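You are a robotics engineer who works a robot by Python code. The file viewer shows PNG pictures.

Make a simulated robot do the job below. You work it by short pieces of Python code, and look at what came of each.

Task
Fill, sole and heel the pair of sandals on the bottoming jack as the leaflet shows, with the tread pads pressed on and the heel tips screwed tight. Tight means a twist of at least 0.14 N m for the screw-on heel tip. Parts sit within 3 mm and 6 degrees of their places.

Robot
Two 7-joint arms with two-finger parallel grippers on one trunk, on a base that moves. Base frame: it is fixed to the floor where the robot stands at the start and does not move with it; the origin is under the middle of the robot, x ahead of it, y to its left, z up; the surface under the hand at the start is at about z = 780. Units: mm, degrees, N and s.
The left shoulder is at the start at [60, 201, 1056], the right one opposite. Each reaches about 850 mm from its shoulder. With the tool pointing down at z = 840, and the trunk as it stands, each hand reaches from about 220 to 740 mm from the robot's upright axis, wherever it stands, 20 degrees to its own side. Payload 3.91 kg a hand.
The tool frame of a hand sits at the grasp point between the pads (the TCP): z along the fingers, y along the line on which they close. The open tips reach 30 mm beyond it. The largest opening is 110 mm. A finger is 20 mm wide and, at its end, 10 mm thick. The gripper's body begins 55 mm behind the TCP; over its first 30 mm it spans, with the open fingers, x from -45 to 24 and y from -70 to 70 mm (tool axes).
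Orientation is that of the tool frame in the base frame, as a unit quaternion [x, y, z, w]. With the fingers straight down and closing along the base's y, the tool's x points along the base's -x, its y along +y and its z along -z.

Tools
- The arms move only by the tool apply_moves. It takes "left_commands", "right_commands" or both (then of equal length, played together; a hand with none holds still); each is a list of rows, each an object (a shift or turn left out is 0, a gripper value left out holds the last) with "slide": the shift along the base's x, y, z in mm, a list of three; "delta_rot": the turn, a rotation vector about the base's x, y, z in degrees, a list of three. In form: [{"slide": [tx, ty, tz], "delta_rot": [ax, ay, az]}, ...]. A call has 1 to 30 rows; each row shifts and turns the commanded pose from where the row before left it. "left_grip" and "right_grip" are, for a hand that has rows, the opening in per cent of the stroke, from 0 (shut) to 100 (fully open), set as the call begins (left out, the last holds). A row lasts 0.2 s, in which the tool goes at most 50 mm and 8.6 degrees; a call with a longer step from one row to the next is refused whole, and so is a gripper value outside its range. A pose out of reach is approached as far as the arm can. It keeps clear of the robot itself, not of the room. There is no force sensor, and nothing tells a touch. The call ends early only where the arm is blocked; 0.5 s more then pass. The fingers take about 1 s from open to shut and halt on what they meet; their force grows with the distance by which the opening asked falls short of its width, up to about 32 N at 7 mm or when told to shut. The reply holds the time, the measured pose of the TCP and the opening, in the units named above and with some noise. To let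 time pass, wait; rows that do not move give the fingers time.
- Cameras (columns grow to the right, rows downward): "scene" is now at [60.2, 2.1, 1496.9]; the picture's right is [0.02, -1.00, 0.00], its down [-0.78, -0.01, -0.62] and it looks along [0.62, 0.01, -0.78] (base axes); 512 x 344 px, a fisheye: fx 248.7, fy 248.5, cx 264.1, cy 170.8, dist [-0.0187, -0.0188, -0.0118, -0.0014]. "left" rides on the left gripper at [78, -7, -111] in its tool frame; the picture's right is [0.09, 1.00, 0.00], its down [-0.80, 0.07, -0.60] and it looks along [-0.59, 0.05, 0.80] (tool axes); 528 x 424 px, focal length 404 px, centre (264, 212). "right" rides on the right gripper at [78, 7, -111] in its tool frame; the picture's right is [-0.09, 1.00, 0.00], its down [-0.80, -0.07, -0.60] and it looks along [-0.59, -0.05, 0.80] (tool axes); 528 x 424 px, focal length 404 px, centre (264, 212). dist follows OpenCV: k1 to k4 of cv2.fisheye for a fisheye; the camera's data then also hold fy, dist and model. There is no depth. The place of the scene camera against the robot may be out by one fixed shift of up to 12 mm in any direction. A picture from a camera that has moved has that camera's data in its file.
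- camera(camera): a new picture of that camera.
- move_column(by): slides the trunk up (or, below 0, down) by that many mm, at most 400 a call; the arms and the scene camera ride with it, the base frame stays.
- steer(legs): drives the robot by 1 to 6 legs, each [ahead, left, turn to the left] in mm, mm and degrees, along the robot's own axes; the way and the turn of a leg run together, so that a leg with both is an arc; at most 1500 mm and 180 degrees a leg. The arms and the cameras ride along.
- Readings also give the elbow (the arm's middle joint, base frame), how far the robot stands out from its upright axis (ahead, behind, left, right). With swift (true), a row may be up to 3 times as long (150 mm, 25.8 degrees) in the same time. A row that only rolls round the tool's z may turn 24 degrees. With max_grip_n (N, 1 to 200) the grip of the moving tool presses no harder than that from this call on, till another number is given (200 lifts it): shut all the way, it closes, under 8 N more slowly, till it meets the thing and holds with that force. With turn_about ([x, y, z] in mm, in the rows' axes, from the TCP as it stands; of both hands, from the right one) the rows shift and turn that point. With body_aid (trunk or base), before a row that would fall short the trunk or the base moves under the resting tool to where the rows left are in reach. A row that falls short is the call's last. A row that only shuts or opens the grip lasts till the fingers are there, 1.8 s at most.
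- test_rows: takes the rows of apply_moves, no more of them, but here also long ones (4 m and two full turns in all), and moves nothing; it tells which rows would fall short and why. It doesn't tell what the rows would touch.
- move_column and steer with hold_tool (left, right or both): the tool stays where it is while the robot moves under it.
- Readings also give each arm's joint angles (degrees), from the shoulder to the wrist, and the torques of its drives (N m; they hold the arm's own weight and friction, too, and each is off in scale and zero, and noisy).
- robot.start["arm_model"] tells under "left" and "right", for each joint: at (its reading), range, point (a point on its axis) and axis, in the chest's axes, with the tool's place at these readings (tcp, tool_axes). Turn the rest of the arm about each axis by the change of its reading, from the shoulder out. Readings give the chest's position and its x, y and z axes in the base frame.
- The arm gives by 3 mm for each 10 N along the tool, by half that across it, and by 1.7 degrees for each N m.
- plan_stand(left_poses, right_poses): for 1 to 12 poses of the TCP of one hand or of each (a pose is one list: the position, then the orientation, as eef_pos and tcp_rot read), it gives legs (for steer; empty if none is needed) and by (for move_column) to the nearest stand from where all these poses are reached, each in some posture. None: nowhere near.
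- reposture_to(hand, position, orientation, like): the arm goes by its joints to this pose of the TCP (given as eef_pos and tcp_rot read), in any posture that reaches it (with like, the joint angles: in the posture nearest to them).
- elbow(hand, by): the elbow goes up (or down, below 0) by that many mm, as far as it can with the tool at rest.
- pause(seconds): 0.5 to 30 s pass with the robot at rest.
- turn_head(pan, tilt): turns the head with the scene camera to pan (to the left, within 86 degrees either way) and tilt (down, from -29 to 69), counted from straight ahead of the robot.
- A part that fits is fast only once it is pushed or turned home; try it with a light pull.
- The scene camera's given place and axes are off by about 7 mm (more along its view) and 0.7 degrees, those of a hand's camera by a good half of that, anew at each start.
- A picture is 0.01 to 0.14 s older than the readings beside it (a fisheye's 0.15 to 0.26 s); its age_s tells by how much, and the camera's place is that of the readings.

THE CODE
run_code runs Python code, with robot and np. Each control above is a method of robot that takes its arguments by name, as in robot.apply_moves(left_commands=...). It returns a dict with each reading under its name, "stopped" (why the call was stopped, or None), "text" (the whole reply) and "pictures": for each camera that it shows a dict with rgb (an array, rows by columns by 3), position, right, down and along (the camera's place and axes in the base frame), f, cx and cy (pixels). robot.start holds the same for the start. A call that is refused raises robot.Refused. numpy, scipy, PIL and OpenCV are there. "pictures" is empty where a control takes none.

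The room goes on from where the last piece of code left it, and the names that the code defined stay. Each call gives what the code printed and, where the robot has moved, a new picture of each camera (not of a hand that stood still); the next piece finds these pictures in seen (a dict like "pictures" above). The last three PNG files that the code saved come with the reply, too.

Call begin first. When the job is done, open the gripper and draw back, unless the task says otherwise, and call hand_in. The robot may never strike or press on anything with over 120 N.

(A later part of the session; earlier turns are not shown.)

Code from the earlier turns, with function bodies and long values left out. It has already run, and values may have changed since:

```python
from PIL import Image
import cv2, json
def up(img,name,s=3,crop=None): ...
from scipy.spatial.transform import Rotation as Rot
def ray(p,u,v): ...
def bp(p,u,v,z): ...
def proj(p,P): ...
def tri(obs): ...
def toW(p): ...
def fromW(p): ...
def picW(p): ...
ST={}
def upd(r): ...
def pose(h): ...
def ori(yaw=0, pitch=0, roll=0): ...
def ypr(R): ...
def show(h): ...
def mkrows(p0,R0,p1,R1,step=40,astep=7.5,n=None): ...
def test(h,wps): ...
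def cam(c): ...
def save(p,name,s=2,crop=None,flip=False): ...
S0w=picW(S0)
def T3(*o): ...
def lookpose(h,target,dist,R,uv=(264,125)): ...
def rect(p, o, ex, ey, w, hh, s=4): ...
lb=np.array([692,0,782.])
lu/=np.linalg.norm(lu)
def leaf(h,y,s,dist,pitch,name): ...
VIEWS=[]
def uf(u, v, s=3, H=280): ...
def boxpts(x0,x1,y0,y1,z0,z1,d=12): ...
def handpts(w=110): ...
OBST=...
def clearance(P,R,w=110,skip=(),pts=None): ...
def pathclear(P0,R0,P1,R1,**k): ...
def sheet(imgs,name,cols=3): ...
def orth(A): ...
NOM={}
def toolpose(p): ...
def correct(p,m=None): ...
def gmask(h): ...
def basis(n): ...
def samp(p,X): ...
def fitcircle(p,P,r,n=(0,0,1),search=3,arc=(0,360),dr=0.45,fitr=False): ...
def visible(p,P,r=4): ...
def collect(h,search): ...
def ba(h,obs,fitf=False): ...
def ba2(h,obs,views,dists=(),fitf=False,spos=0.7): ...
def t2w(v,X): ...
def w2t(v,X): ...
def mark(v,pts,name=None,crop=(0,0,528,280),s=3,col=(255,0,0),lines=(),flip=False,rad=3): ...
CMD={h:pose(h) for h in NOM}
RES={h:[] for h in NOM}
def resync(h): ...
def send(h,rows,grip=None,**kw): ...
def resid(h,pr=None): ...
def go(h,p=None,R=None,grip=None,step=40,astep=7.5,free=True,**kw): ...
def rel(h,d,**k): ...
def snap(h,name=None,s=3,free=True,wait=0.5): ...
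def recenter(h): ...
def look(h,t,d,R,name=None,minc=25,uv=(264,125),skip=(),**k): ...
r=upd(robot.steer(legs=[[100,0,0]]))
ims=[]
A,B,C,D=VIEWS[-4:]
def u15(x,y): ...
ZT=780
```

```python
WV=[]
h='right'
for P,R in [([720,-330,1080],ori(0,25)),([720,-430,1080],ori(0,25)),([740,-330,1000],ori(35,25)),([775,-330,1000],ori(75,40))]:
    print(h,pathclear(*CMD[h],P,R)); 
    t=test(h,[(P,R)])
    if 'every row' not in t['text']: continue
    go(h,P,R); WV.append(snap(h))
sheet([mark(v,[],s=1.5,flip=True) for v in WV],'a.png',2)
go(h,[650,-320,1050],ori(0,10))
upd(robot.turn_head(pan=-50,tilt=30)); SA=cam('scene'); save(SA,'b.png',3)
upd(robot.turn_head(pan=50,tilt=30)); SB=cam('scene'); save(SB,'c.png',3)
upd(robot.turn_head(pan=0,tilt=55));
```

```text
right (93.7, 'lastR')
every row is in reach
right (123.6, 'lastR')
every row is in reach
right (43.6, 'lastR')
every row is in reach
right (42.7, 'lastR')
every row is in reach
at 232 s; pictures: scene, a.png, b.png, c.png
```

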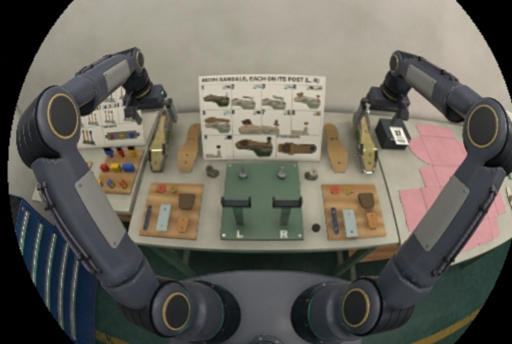

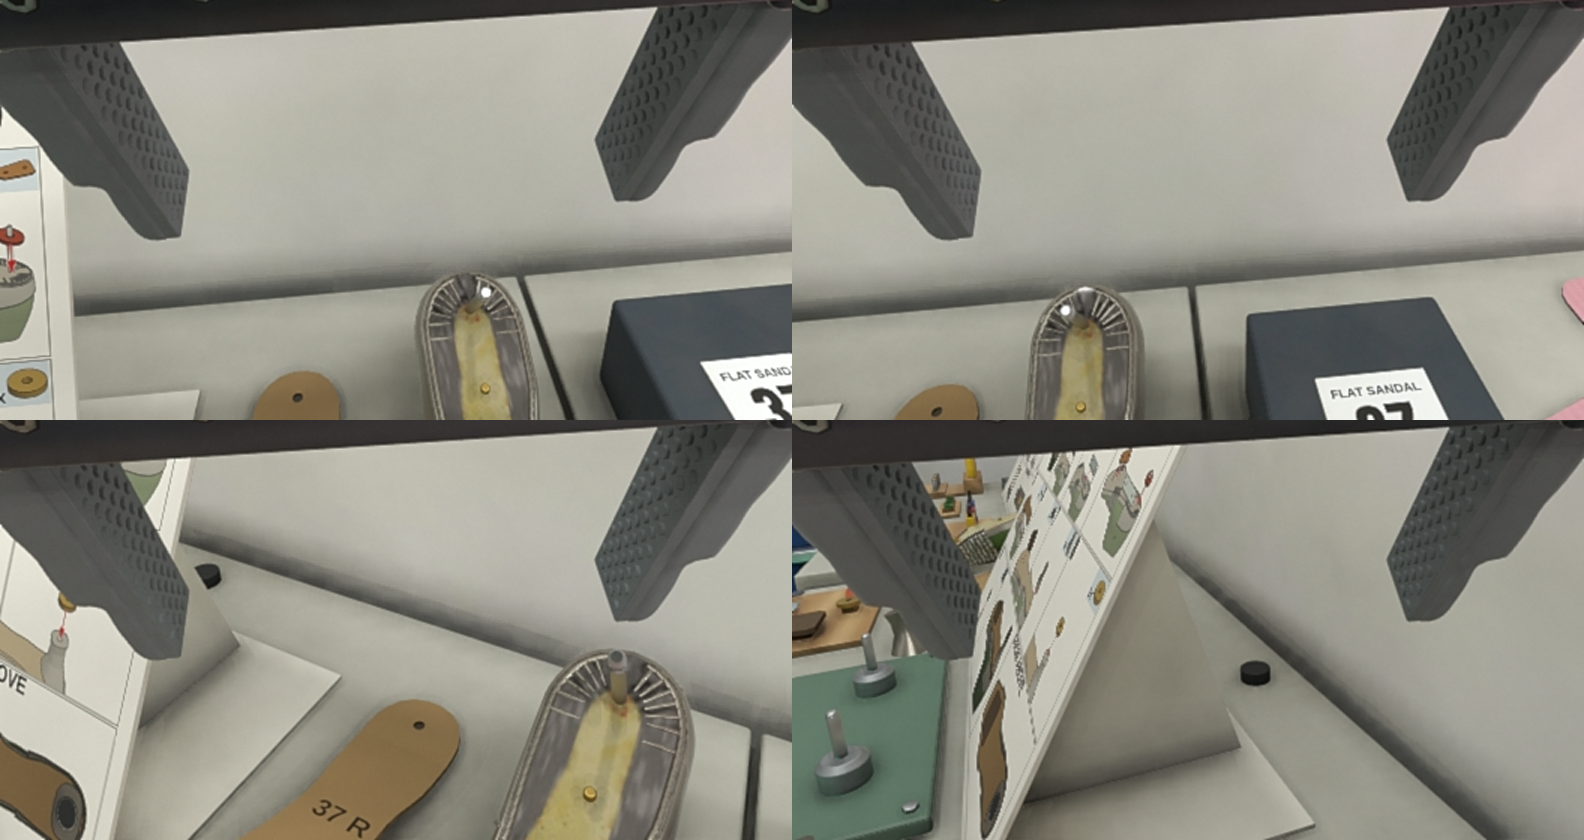

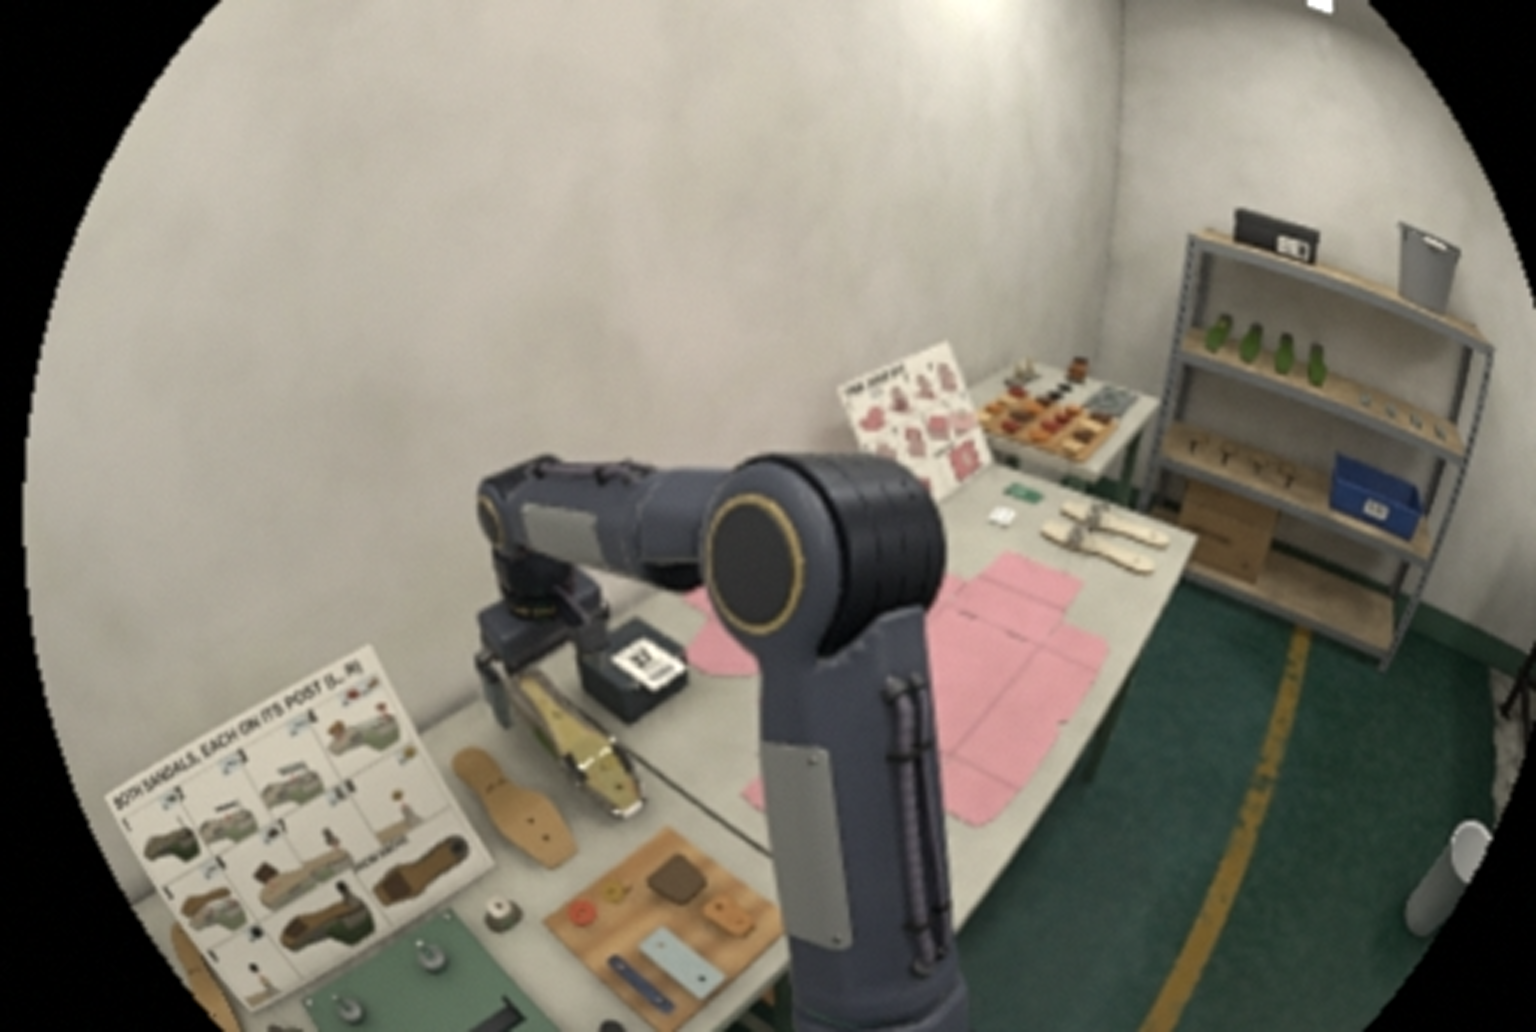

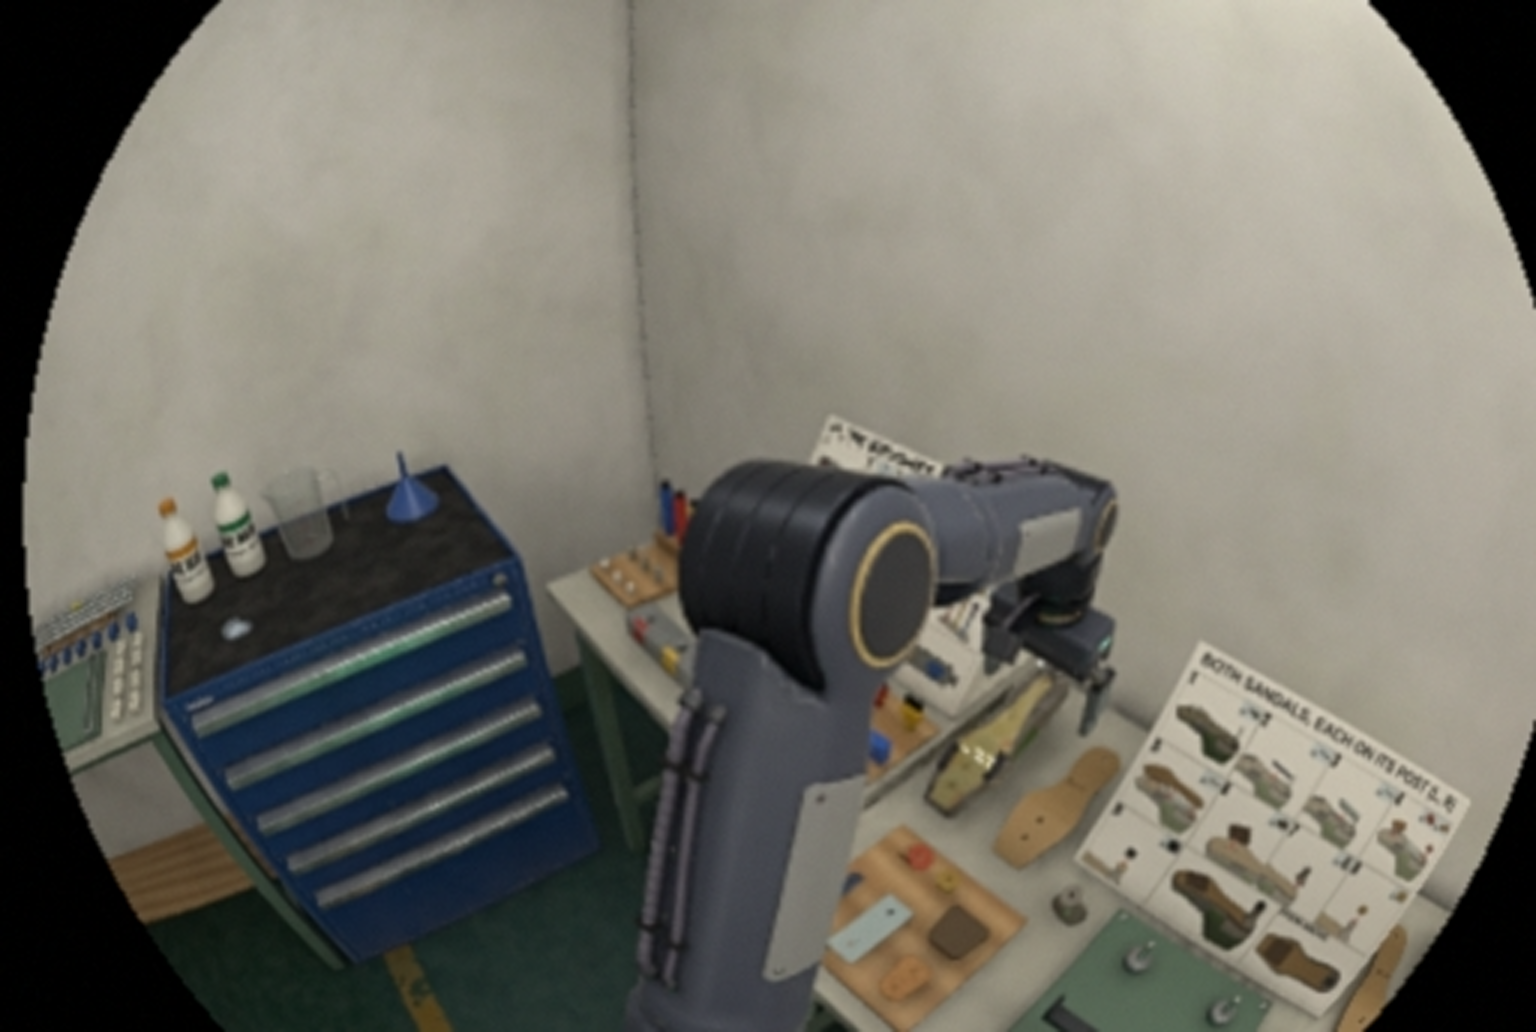

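```python
v=WV[3]
def bpa(p,u,v,ax,val):
    o,d=ray(p,u,v); return o+d*(val-o[ax])/d[ax]
print(tri([(v,*u15(1239,748)),(D,*u15(1216,663)),(WV[2],*u15(240,646))]))
for q in[(1239,748),(1205,655),(1172,567),(1156,522)]: print(bpa(v,*u15(*q),1,-113))
print('tip',tri([(v,*u15(1255,668)),(D,*u15(1213,570))]))
from scipy.ndimage import gaussian_filter as gf
for pa,pb in[(WV[0],WV[1])]:
  out=[]
  for X in np.arange(960,1120,8):
    a,b=[rect(p,[X,-300,945],[0,-1,0],[0,0,-1],150,140,1).astype(float).mean(-1) for p in(pa,pb)]
    a,b=[(gf(i,2)-gf(i,10))[15:-15,15:-15] for i in(a,b)]
    out.append((int(X),round(float(np.corrcoef(a.ravel(),b.ravel())[0,1]),2)))
  print(out)
ims=[]
for p in WV[:2]:
    a=rect(p,[1000,-180,1000],[0,-1,0],[0,0,-1],400,260,2).astype(float).mean(-1); a=np.clip((gf(a,2.5)-gf(a,25))*40+128,0,255).astype(np.uint8); ims.append(np.dstack([a]*3))
sheet(ims,'a.png',1)
# room corner by the head from two stands
o1,d1=ray(SB,640/3,250/3); o2,d2=ray(S0w,75/3,297/3); print(o1,d1,o2,d2)
t=np.linalg.solve(np.array([d1[:2],-d2[:2]]).T,(o2-o1)[:2]); print(o1+d1*t[0])
print('floor/skirting', bp(SB,565/3,708/3,0))
```

```text
(array([ 871.91, -113.55,  784.16]), [0.4, 0.6, 0.5])
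[ 871.73 -113.    783.78]
[ 850.97 -113.    857.98]
[ 832.85 -113.    920.93]
[ 824.82 -113.    950.62]
tip (array([925.05, -23.75, 790.14]), [0.2, 0.2])
[(960, 0.87), (968, 0.87), (976, 0.85), (984, 0.73), (992, 0.55), (1000, 0.46), (1008, 0.41), (1016, 0.32), (1024, 0.2), (1032, 0.08), (1040, 0.02), (1048, -0.02), (1056, -0.05), (1064, -0.04), (1072, 0.01), (1080, 0.06), (1088, 0.09), (1096, 0.13), (1104, 0.15), (1112, 0.16)]
[ 143.55   81.79 1534.5 ] [ 0.47  0.87 -0.16] [  57.   152.4 1496.9] [ 0.75  0.62 -0.21]
[ 282.59  339.39 1486.16]
floor/skirting [ 593.83 1662.05    0.  ]
at 232 s; pictures: a.png
```

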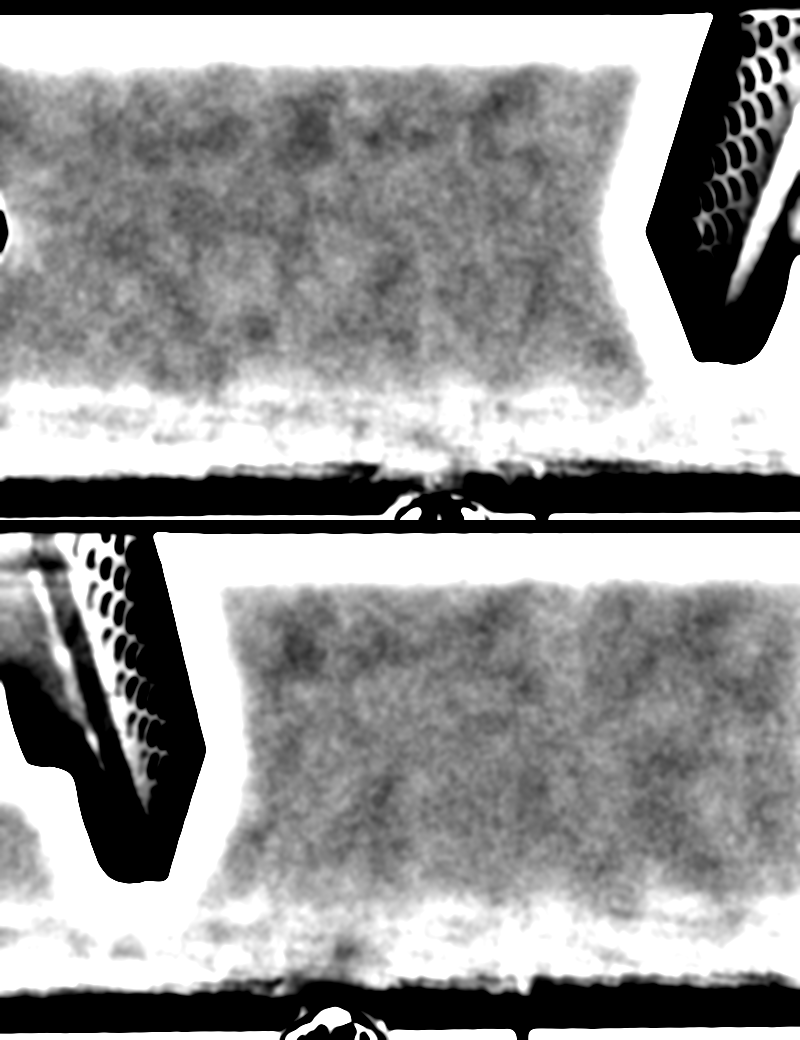

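```python
out=[]
for X in np.arange(965,1000,3):
    a,b=[rect(p,[X,-310,945],[0,-1,0],[0,0,-1],150,120,1).astype(float).mean(-1) for p in WV[:2]]
    a,b=[(gf(i,1.5)-gf(i,7))[15:-15,15:-15] for i in(a,b)]
    out.append((int(X),round(float(np.corrcoef(a.ravel(),b.ravel())[0,1]),2)))
print(out)
OBST['wall']=(978,1200,-2000,2000,0,2000)
JV={'left':[],'right':[]}
go('right',[560,-330,1080],ori(0,0))
h='left'; go(h,[560,250,1080],ori(0,0))
for t,d,R in[((540,75,870),330,ori(-90,-10)),((540,75,870),300,ori(-90,25)),((612,75,830),260,ori(-50,0)),((612,10,830),300,ori(0,0)),((450,75,930),230,ori(0,-10)),((450,75,930),230,ori(-40,15))]:
    JV[h].append(look(h,t,d,R,minc=20))
go(h,[520,250,1080],ori(0,0))
sheet([mark(v,[],s=1.5,flip=True) for v in JV[h]],'a.png',2)
print(np.array(RES[h]))
```

```text
[(965, 0.34), (968, 0.34), (971, 0.34), (974, 0.36), (977, 0.38), (980, 0.36), (983, 0.36), (986, 0.37), (989, 0.37), (992, 0.32), (995, 0.3), (998, 0.27)]
[[-0.83  0.2  -0.05 -0.1   0.01  0.03]
 [-0.29 -0.18  1.08  0.03 -0.12  0.02]
 [ 0.73  0.06  0.53 -0.19  0.12  0.2 ]
 [ 0.07  0.04  0.43 -0.23  0.02 -0.13]
 [ 0.41 -1.52  0.85  0.18 -0.23 -0.19]
 [ 0.59 -0.98 -0.26  0.01  0.04 -0.07]
 [ 0.6  -1.96  0.48 -0.06 -0.28 -0.03]
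 [-0.57 -1.27  0.68 -0.1  -0.03  0.15]]
at 251 s; pictures: scene, right, left, a.png
```

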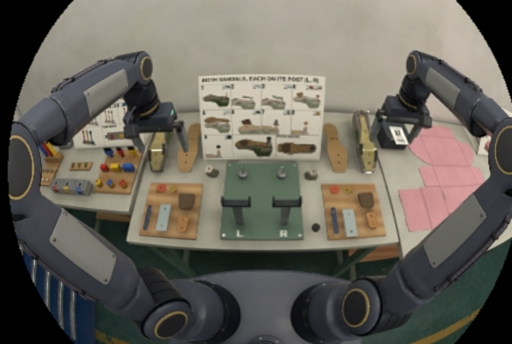

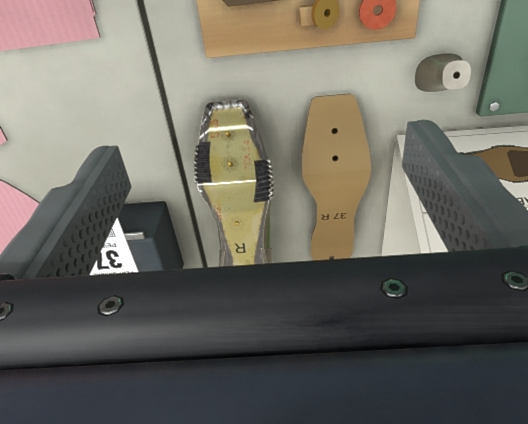

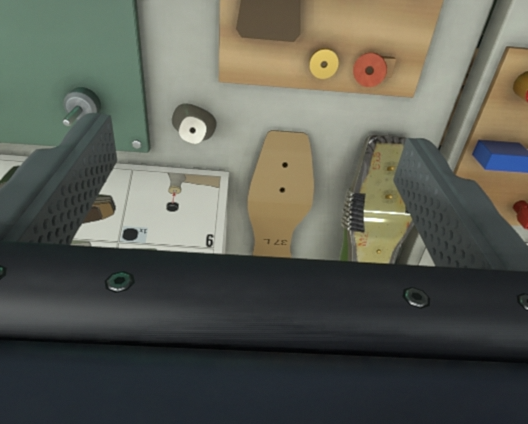

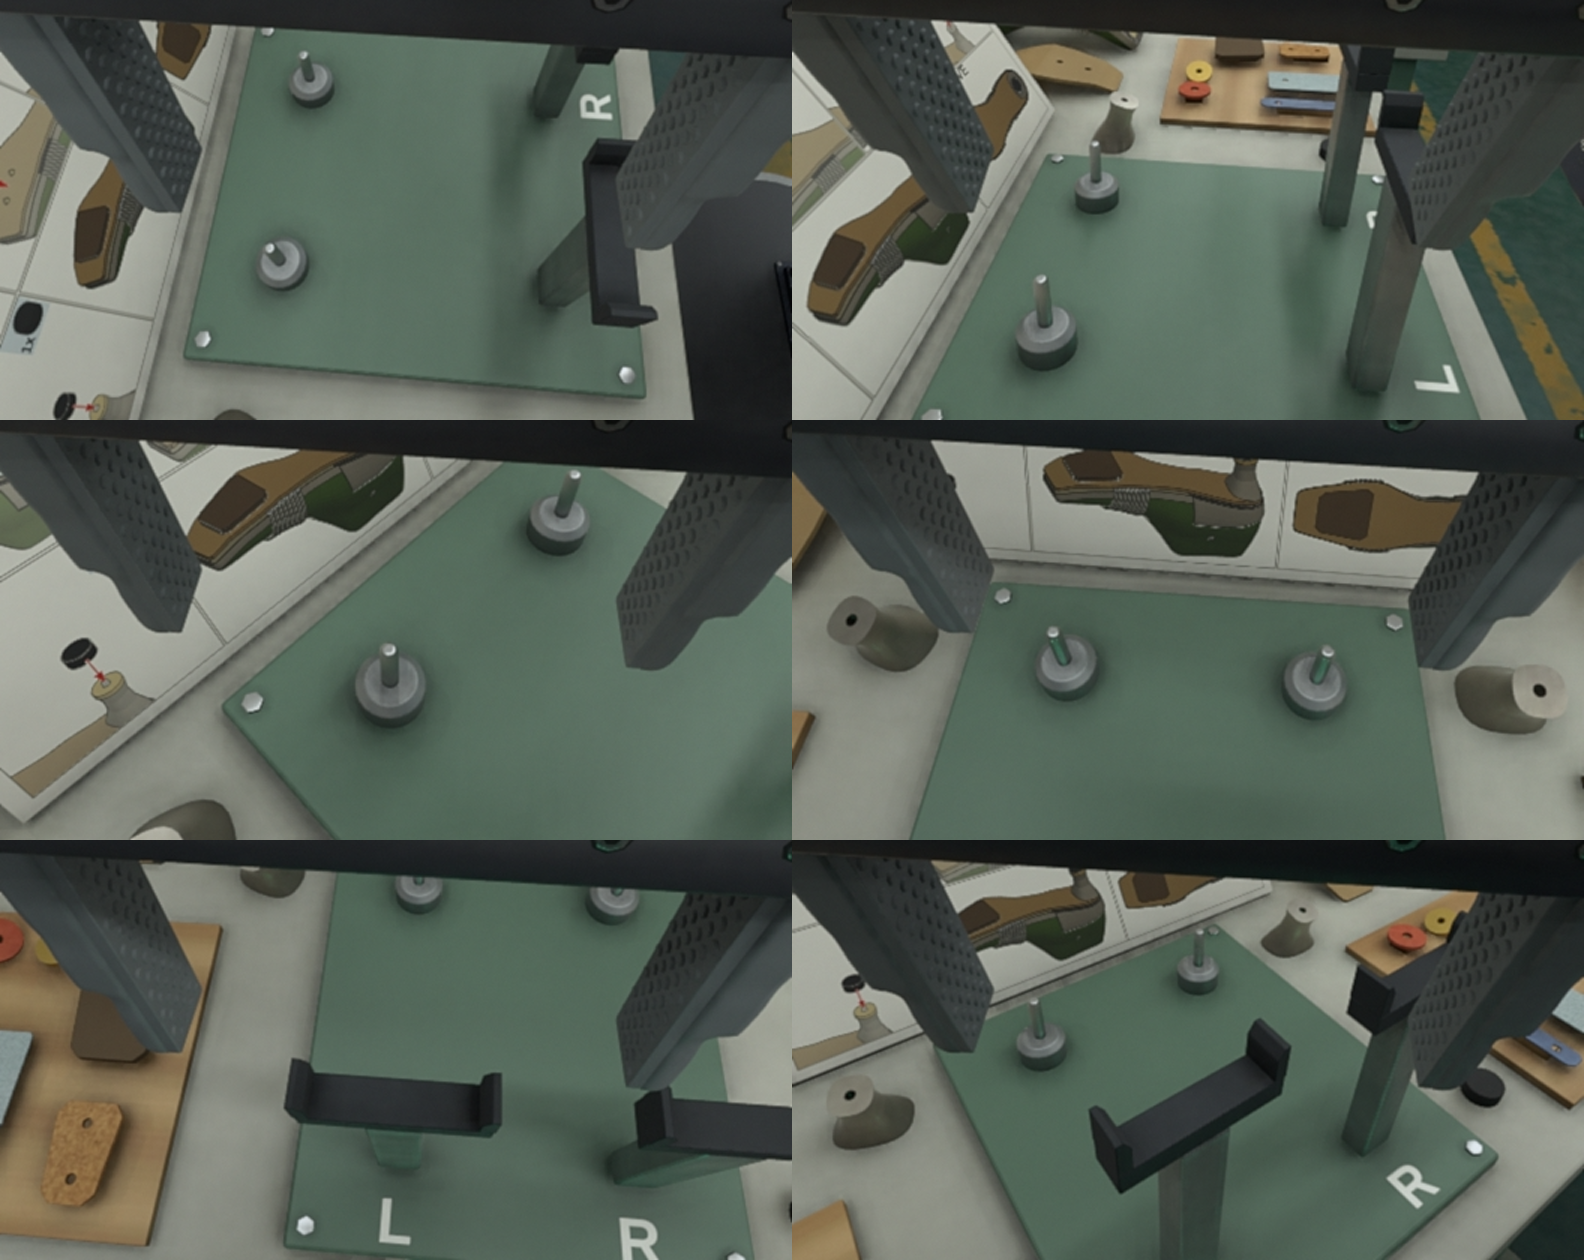

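```python
EP={h:[v for v in VIEWS if v['h']==h and 'res' in v and any(v['res'] is e for e in RES[h])] for h in NOM}
for h in EP:
    for v in EP[h]: v['free']=True
def resync(h):
    CMD[h]=pose(h); EP[h]=[]
def fuse(v,n):
    k=0.25 if v['free'] else 0.6
    v['tool']=(v['cmd'][0]+k*v['res'][:3],v['camtool'][1]); correct(v)
def recenter(h):
    F=[v for v in EP[h] if v['free']]
    if not F: return
    m=np.mean([v['res'] for v in F],0); dR=Rot.from_rotvec(m[3:],degrees=True)
    CMD[h]=(CMD[h][0]+m[:3],dR*CMD[h][1])
    for v in EP[h]:
        v['cmd']=(v['cmd'][0]+m[:3],dR*v['cmd'][1]); v['res']=v['res']-m; fuse(v,len(F))
    return m
def snap(h,name=None,s=3,free=True,wait=0.5):
    if wait: upd(robot.pause(seconds=wait))
    p=cam(h); p['h']=h; p['i']=len(VIEWS); VIEWS.append(p); p['w']=ST[h+'_gripper_width']; p['read']=pose(h); p['cmd']=CMD[h]
    correct(p); p['camtool']=p['tool']; p['tq']=np.array(ST[h+'_joint torques']); p['q']=np.array(ST[h+'_joint angles'])
    p['res']=np.r_[(resid(h)[:3]+resid(h,p['tool'])[:3])/2,resid(h,p['tool'])[3:]]
    last=[v for v in EP[h] if v['free']]
    p['free']=free
    if not(free and last and np.linalg.norm(last[-1]['cmd'][0]-CMD[h][0])<0.01 and (last[-1]['cmd'][1]*CMD[h][1].inv()).magnitude()<1e-3): EP[h].append(p)
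    fuse(p,0)
    if name: save(p,name,s,(0,0,528,280),flip=True)
    return p
for h in NOM: print(recenter(h),len(EP[h]))
def mvc(views,P,r,n=(0,0,1),search=2.4,it=2,dr=0.45,quiet=False,arc=(0,360)):
    P=np.array(P,float)
    for i in range(it):
        obs=[]
        for v in views:
            if not visible(v,P,r*0.7): continue
            c,_,s=fitcircle(v,P,r,n,search if i==0 else 1.2,dr=dr,arc=arc); obs.append((v,*proj(v,c)[0]))
        P,e=tri(obs)
    if not quiet: print(P,e)
    return P
def T(*o):
    P,e=tri([(v,*u15(x,y)) for v,x,y in o]); print(P,e); return P
J=JV['left']
pL=T((J[0],270,247),(J[1],1041,279),(J[2],388,650),(J[3],1053,632),(J[5],1034,1002))
pR=T((J[0],304,55),(J[1],1095,143),(J[2],574,475),(J[3],1328,650),(J[5],1199,932))
bL=mvc(J,pL-[0,0,30],15,search=4.2); bR=mvc(J,pR-[0,0,30],15,search=4.2)
print('cradle top near-left outer'); T((J[4],286,1114),(J[5],1108,1160),(J[0],656,319))
print('cradle top far-left outer'); T((J[4],292,1061),(J[5],1090,1112))
print('cradle top near-right outer'); T((J[4],501,1130),(J[5],1290,1046))
print('cradle top far-right outer'); T((J[4],501,1074),(J[5],1262,1020))
print('bed near-right'); T((J[4],478,1130),(J[5],1270,1083))
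print('bed far-right'); T((J[4],478,1083),(J[5],1246,1056))
sheet([mark(v,[pL,pR,bL,bR],s=1.5,flip=True) for v in J],'a.png',2)
```

```text
[ 0.09 -0.7   0.47 -0.06 -0.06 -0.  ] 8
[-0.65 -0.73 -0.92 -0.03  0.01  0.05] 6
[616.44  76.64 841.44] [0.8, 0.7, 1.1, 0.7, 0.4]
[616.78 -52.48 841.74] [1.0, 1.0, 1.1, 1.3, 0.6]
[616.52  77.23 805.59] [0.9, 0.6, 0.9, 1.1, 0.6]
[616.92 -52.1  806.09] [0.4, 0.6, 0.8, 0.5, 0.1]
cradle top near-left outer
[436.48 114.13 937.47] [1.0, 2.5, 1.6]
cradle top far-left outer
[454.07 113.54 940.61] [0.2, 0.2]
cradle top near-right outer
[436.24  39.91 942.72] [1.0, 1.0]
cradle top far-right outer
[454.68  38.95 940.58] [0.3, 0.3]
bed near-right
[438.77  45.38 923.03] [0.5, 0.5]
bed far-right
[455.07  45.19 923.43] [0.5, 0.5]
at 251 s; pictures: a.png
```

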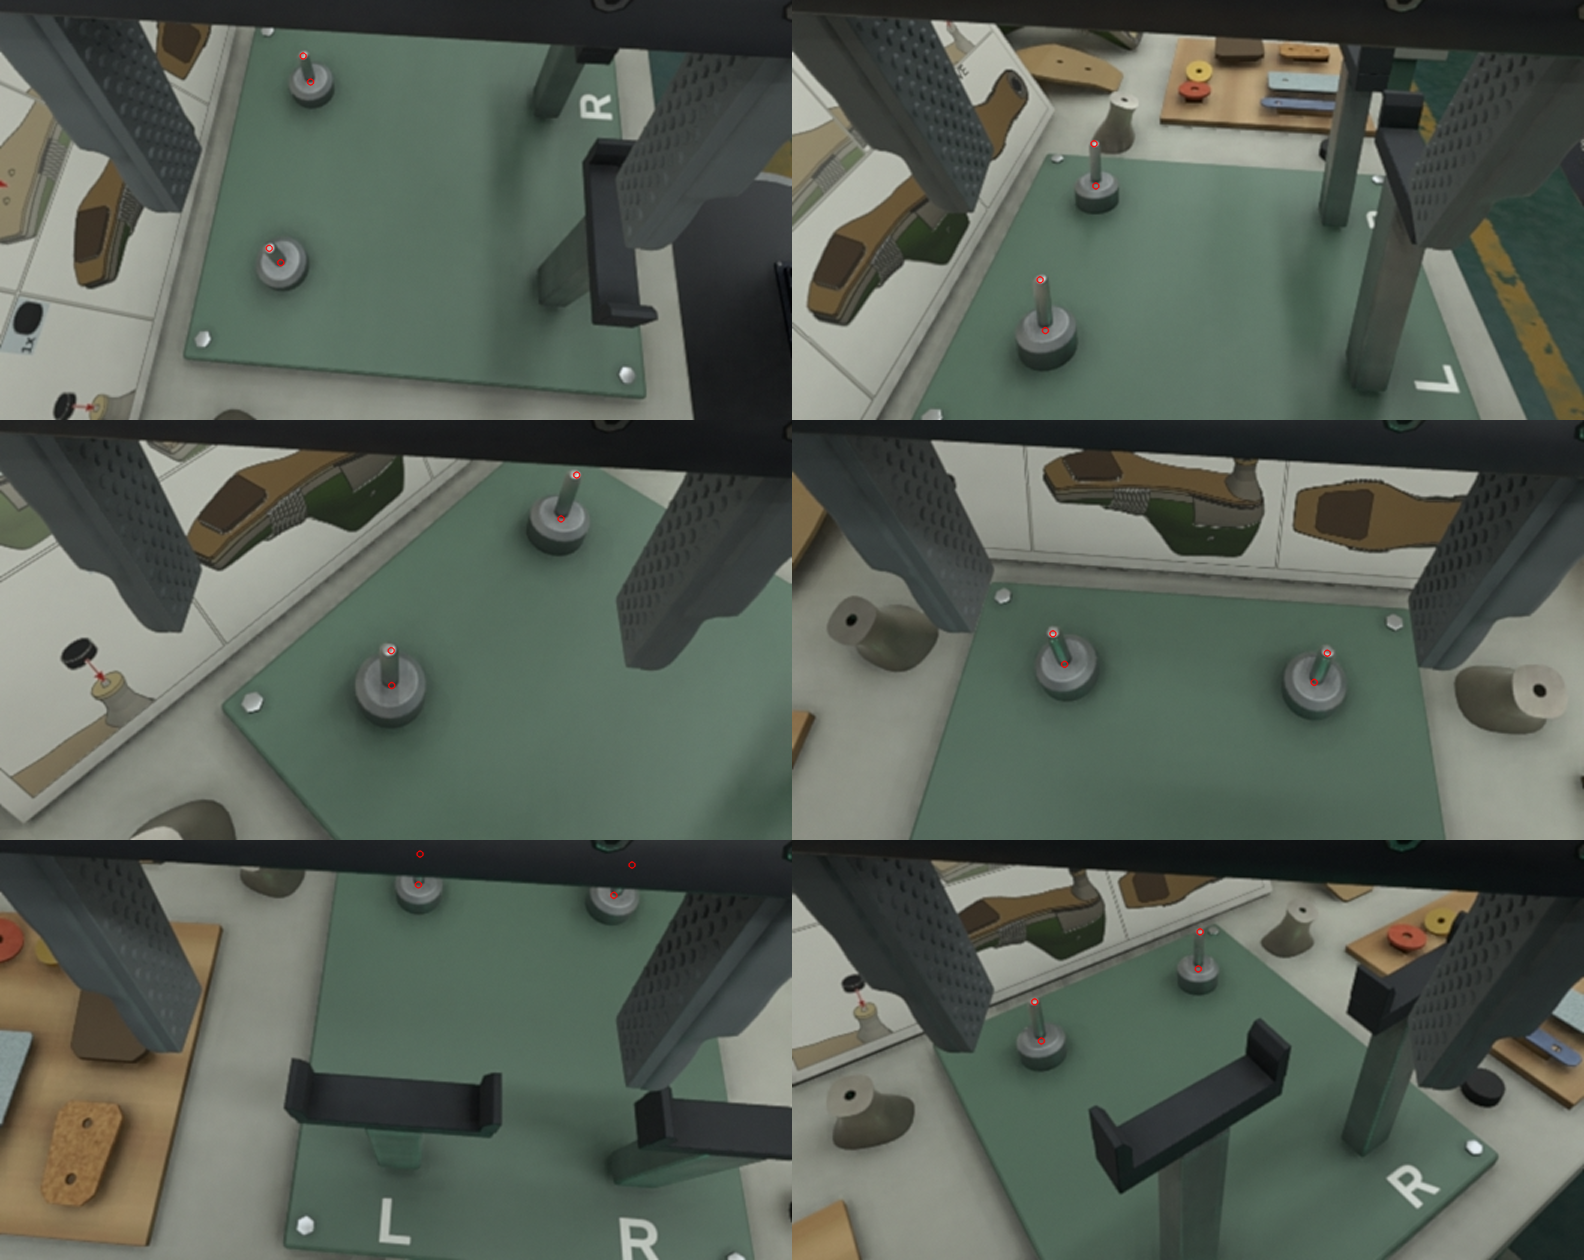

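```python
OBST['lastL']=(600,900,352,438,770,875); OBST['boltL']=(815,865,385,405,770,925)
OBST['lastR']=(600,900,-420,-335,770,875); OBST['boltR']=(815,865,-390,-365,770,925)
LV=[]
h='left'
for t,d,R in[((700,394,840),280,ori(0,0)),((800,394,860),300,ori(0,15)),((760,394,835),320,ori(55,25)),((760,394,835),300,ori(35,40)),((760,394,850),330,ori(-30,15))]:
    P=lookpose(h,t,d,R); print(P,pathclear(*CMD[h],P,R)); 
    if 'every' not in test(h,[(P,R)])['text']: continue
    try: LV.append(look(h,t,d,R,minc=18))
    except RuntimeError as e: print(e)
go(h,[600,330,1040],ori(0,10))
sheet([mark(v,[],s=1.5,flip=True) for v in LV],'a.png',2)
```

```text
[663.25 390.98 984.73] (80.1, 'lastL')
every row is in reach
[ 714.36  390.26 1005.73] (80.1, 'lastL')
every row is in reach
[692.07 289.2  976.66] (58.1, 'leaflet')
every row is in reach
[648.12 311.09 930.89] (26.5, 'lastL')
every row is in reach
[ 666.95  442.15 1018.91] (26.5, 'lastL')
every row is in reach
at 265 s; pictures: scene, left, a.png
```

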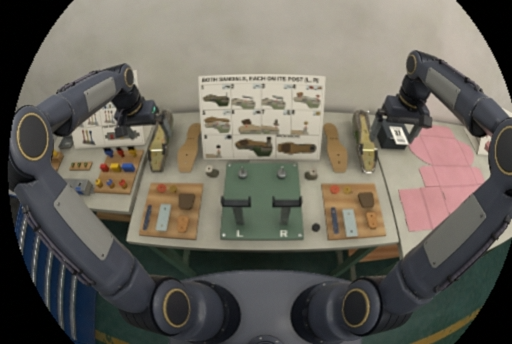

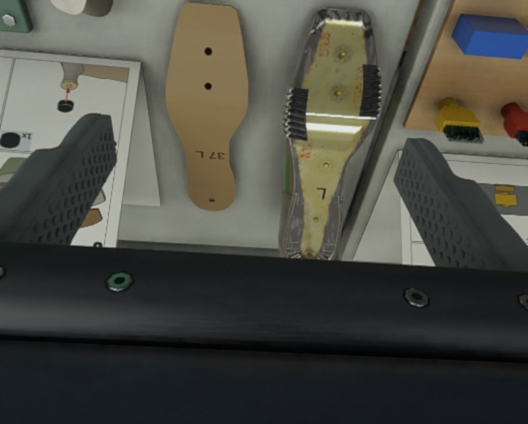

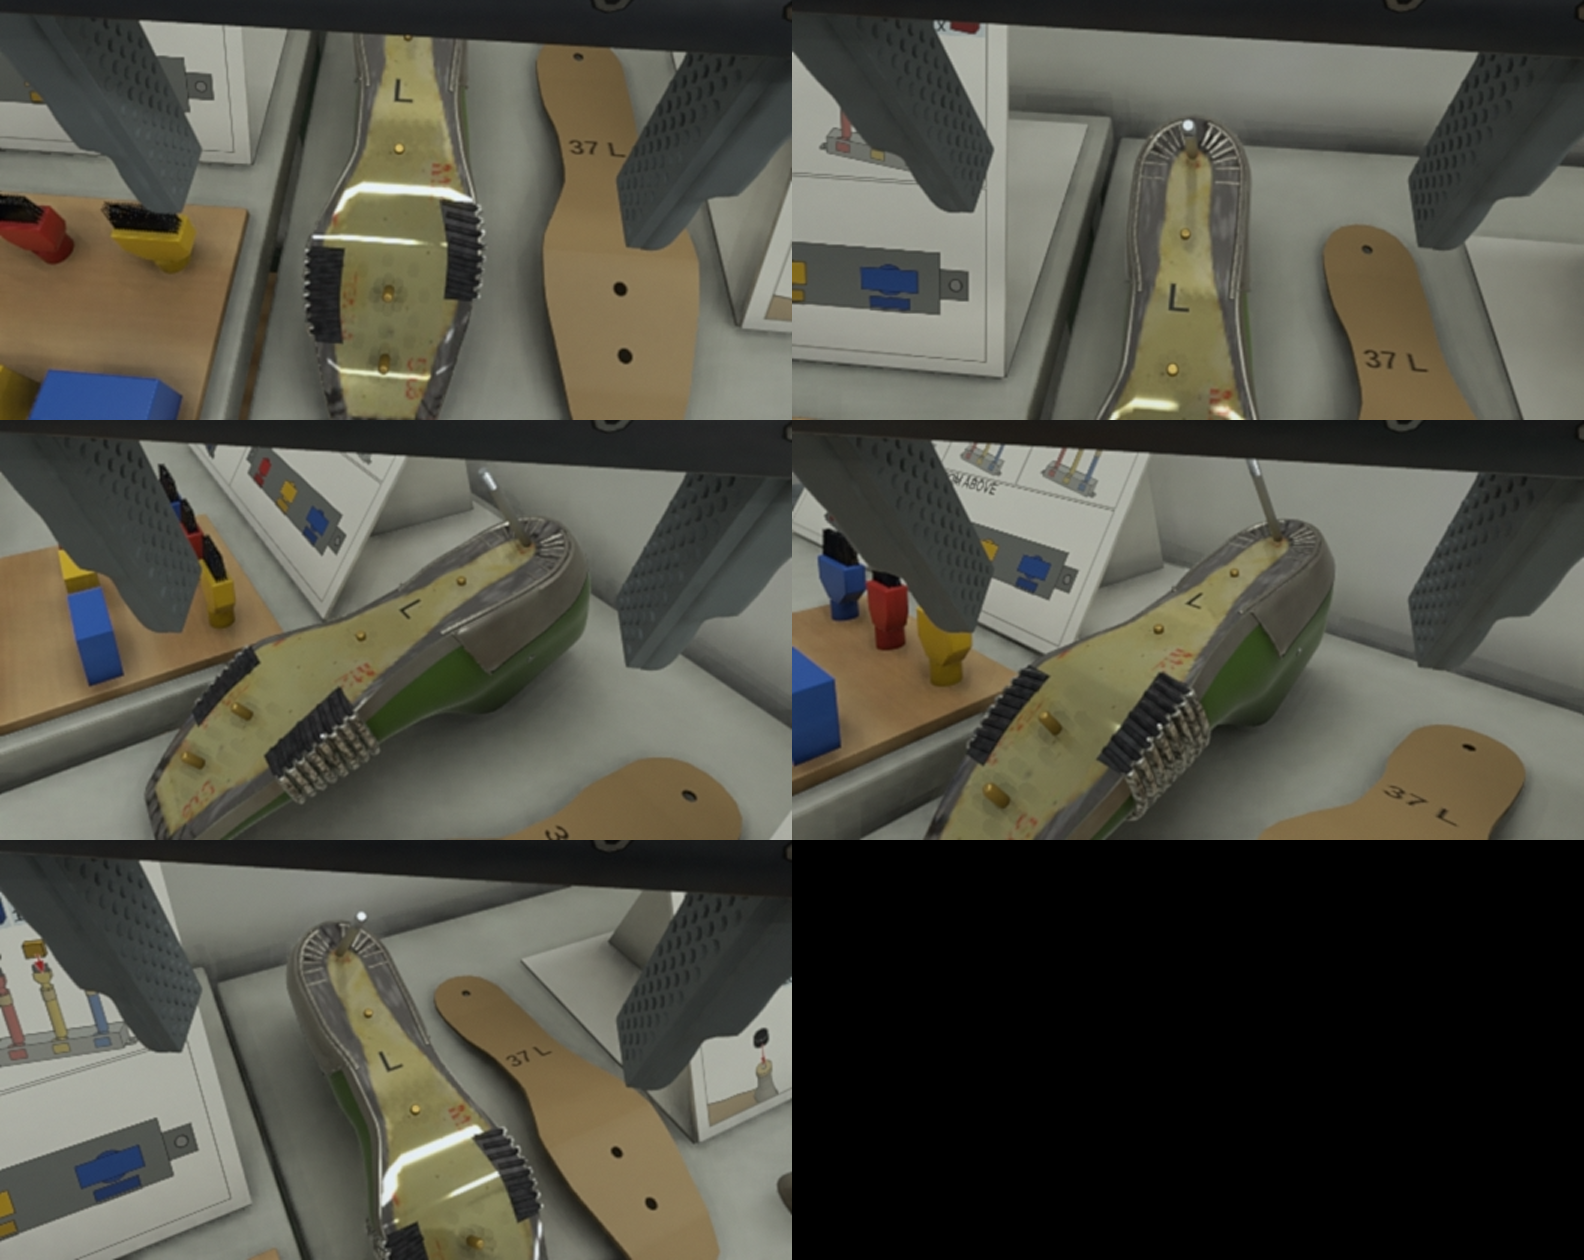

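```python
recenter('left'); V=LV
s1=T((V[0],399,148),(V[1],1172,369),(V[2],361,636),(V[3],1158,629),(V[4],415,1110))
s2=T((V[0],408,36),(V[1],1185,233),(V[2],461,580),(V[3],1234,572),(V[4],368,1013))
bt=T((V[1],1188,126),(V[2],484,472),(V[4],361,916))
bb=T((V[1],1191,159),(V[2],528,545),(V[3],1277,537),(V[4],343,957))
f2=T((V[0],388,291),(V[2],235,707),(V[3],1043,717),(V[4],473,1239))
f1=T((V[0],383,362),(V[2],186,756),(V[3],989,789))
d=bt-bb; print(np.linalg.norm(d),np.degrees(np.arctan2(-d[0],d[2])),np.degrees(np.arctan2(d[1],d[2])))
for a,b in((s1,s2),(f1,f2)): d=b-a; print(np.linalg.norm(d),np.degrees(np.arctan2(d[2],d[0])),np.degrees(np.arctan2(d[1],d[0])))
print('cone front corner',T((V[2],487,713),(V[3],1250,728)))
a=rect(V[2],[600,380,930],[1,0,0],[0,0,-1],320,160,4)
for x in range(600,920,20): cv2.putText(a,str(x),((x-600)*4,12),0,.4,(255,0,0)); cv2.line(a,((x-600)*4,0),((x-600)*4,640),(255,0,0))
for z in range(780,930,20): cv2.putText(a,str(z),(0,(930-z)*4),0,.4,(255,0,0)); cv2.line(a,(0,(930-z)*4),(1280,(930-z)*4),(255,0,0))
Image.fromarray(a).save('a.png')
# top view on the waist plane
e=(s2-s1)/np.linalg.norm(s2-s1); ey=np.cross([0,0,1],e); ey/=np.linalg.norm(ey); n=np.cross(e,ey)
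o=s1-n*3-e*40+ey*50
a=np.vstack([rect(v,o,e,-ey,200,100,5) for v in(V[1],V[4])])
for x in range(0,200,20): cv2.line(a,(x*5,0),(x*5,1000),(255,0,0)); cv2.putText(a,str(x-40),(x*5,12),0,.4,(255,0,0))
for y in range(0,200,10): cv2.line(a,(0,y*5),(1000,y*5),(255,0,0))
Image.fromarray(a).save('b.png')
```

```text
[737.66 398.39 857.44] [0.7, 0.3, 0.1, 0.3, 1.1]
[795.67 398.54 871.09] [0.4, 0.4, 0.3, 0.4, 1.0]
[803.16 398.24 930.28] [0.1, 0.3, 0.3]
[835.82 397.72 881.33] [1.3, 2.0, 1.6, 2.2]
[675.74 399.13 841.29] [1.4, 1.2, 0.7, 0.7]
[651.47 398.79 823.79] [1.3, 1.0, 0.4]
58.85030801382725 33.70880435332799 0.6085908432360024
59.60064855653375 13.243530173943933 0.14470435907967646
29.923574724978735 35.80554929085461 0.7887949878146598
[821.07 395.13 770.09] [1.4, 1.4]
cone front corner [821.07 395.13 770.09]
at 265 s; pictures: a.png, b.png
```

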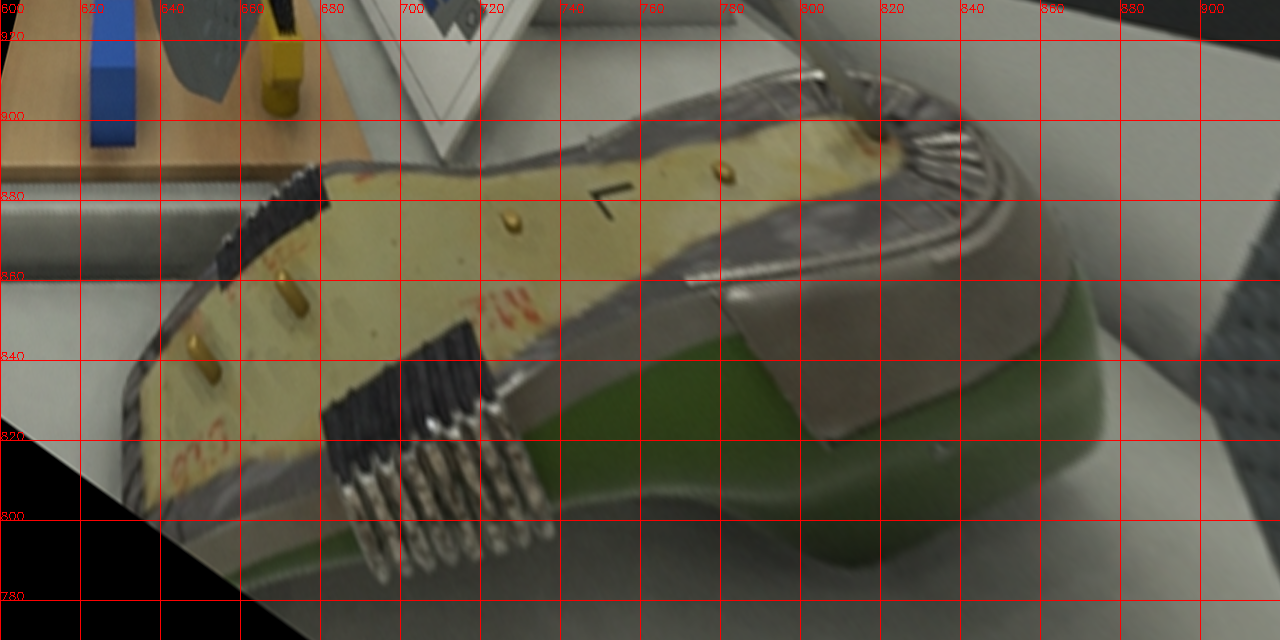

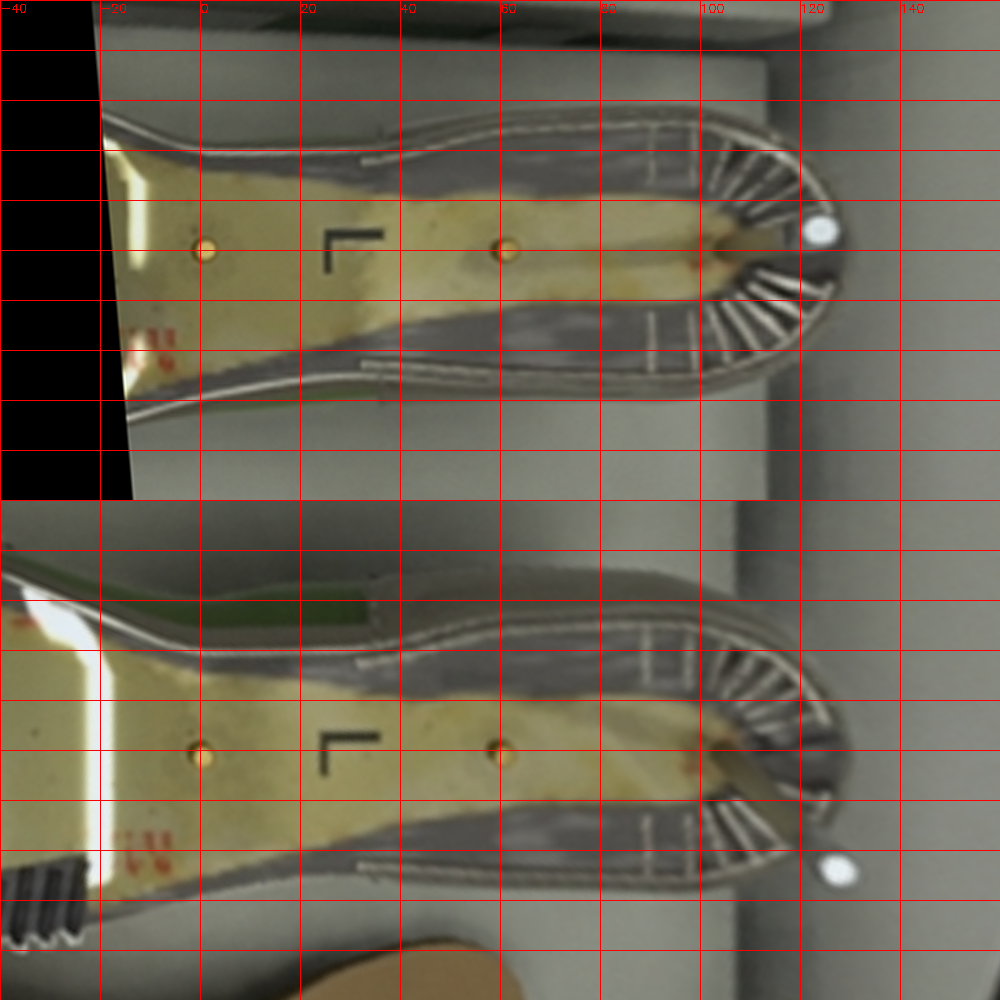

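```python
print('leaflet2 corner');c2=T((V[0],250,163),(V[1],1005,375),(V[2],325,615),(V[3],1072,650),(V[4],250,1205))
print('brush top'); T((V[2],218,565),(V[0],185,222)); T((V[2],208,538),(V[0],95,213)); print(bp(V[0],*u15(248,208),815),bp(V[1],*u15(1112,120),803))
print(bpa(V[1],*u15(1008,40),1,c2[1]))
OBST['brushes']=(480,715,472,800,770,870); OBST['table2']=(470,1000,452,1500,0,818)
def clearance(P,R,w=110,skip=(),pts=None):
    X=R.apply(handpts(w) if pts is None else pts)+P; best=(1e9,'')
    for k,b in OBST.items():
        if k in skip: continue
        lo=np.array(b[::2]);hi=np.array(b[1::2]); d=np.linalg.norm(np.maximum(0,np.maximum(lo-X,X-hi)),axis=1).min()
        best=min(best,(round(float(d),1),k))
    for k,(y0,y1,b) in {'leaflet':(-198,226,lb),'leaflet2':(c2[1],900,c2)}.items():
        if k in skip: continue
        n=np.array([-lu[2],0,lu[0]]); q=(X-b)@n; dn=np.maximum(0,q) if k=='leaflet2' else np.maximum(0,np.maximum(q,np.minimum(-q-6,X[:,0]-882)))
        ds=np.maximum(0,(X-b)@lu-312); dy=np.maximum(0,np.maximum(y0-X[:,1],X[:,1]-y1))
        best=min(best,(round(float(np.sqrt(dn**2+ds**2+dy**2).min()),1),k))
    return best
Rg=ori(0,35); zt=Rg.apply([0,0,1])
surf=s1+e*27-n*3; Pg=surf+zt*24; Pg[1]=397.0; print(surf,Pg,Pg+30*zt)
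print(clearance(Pg,Rg,w=72,skip=('lastL','boltL','table')), clearance(Pg,Rg,w=72,skip=('lastL','boltL','table','table2')))
test('left',[(Pg-zt*90,Rg),(Pg,Rg),(Pg+[0,0,150],Rg)])
```

```text
leaflet2 corner
[753.5  480.95 810.24] [1.7, 1.3, 1.2, 5.7, 4.2]
brush top
[692.89 485.04 862.13] [0.9, 0.9]
[697.7  528.78 855.35] [1.6, 1.6]
[723.   475.15 815.  ] [952.27 465.69 803.  ]
[833.47 480.95 947.15]
[764.63 398.46 860.7 ] [778.39 397.   841.04] [795.6  397.   816.47]
(6.8, 'table2') (12.3, 'brushes')
every row is in reach
at 265 s; pictures: scene
```

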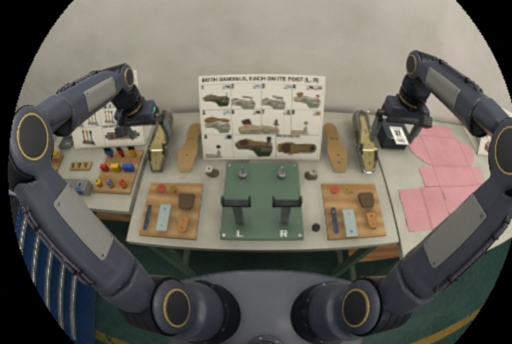

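```python
h='left'
print(pathclear(*CMD[h],Pg-zt*100,Rg,w=74))
go(h,Pg-zt*100,Rg,grip=67); v1=snap(h)
go(h,Pg-zt*50,step=15); v2=snap(h)
sheet([mark(v,[s1,s2,bt],s=2,flip=True) for v in(v1,v2)],'a.png',1)
print(v1['res'],v2['res'])
```

```text
(17.6, 'lastL')
[ 0.89  1.41 -0.56 -0.26  0.09  0.16] [-0.71  0.49 -0.5  -0.18  0.18  0.04]
at 269 s; pictures: scene, left, a.png
```

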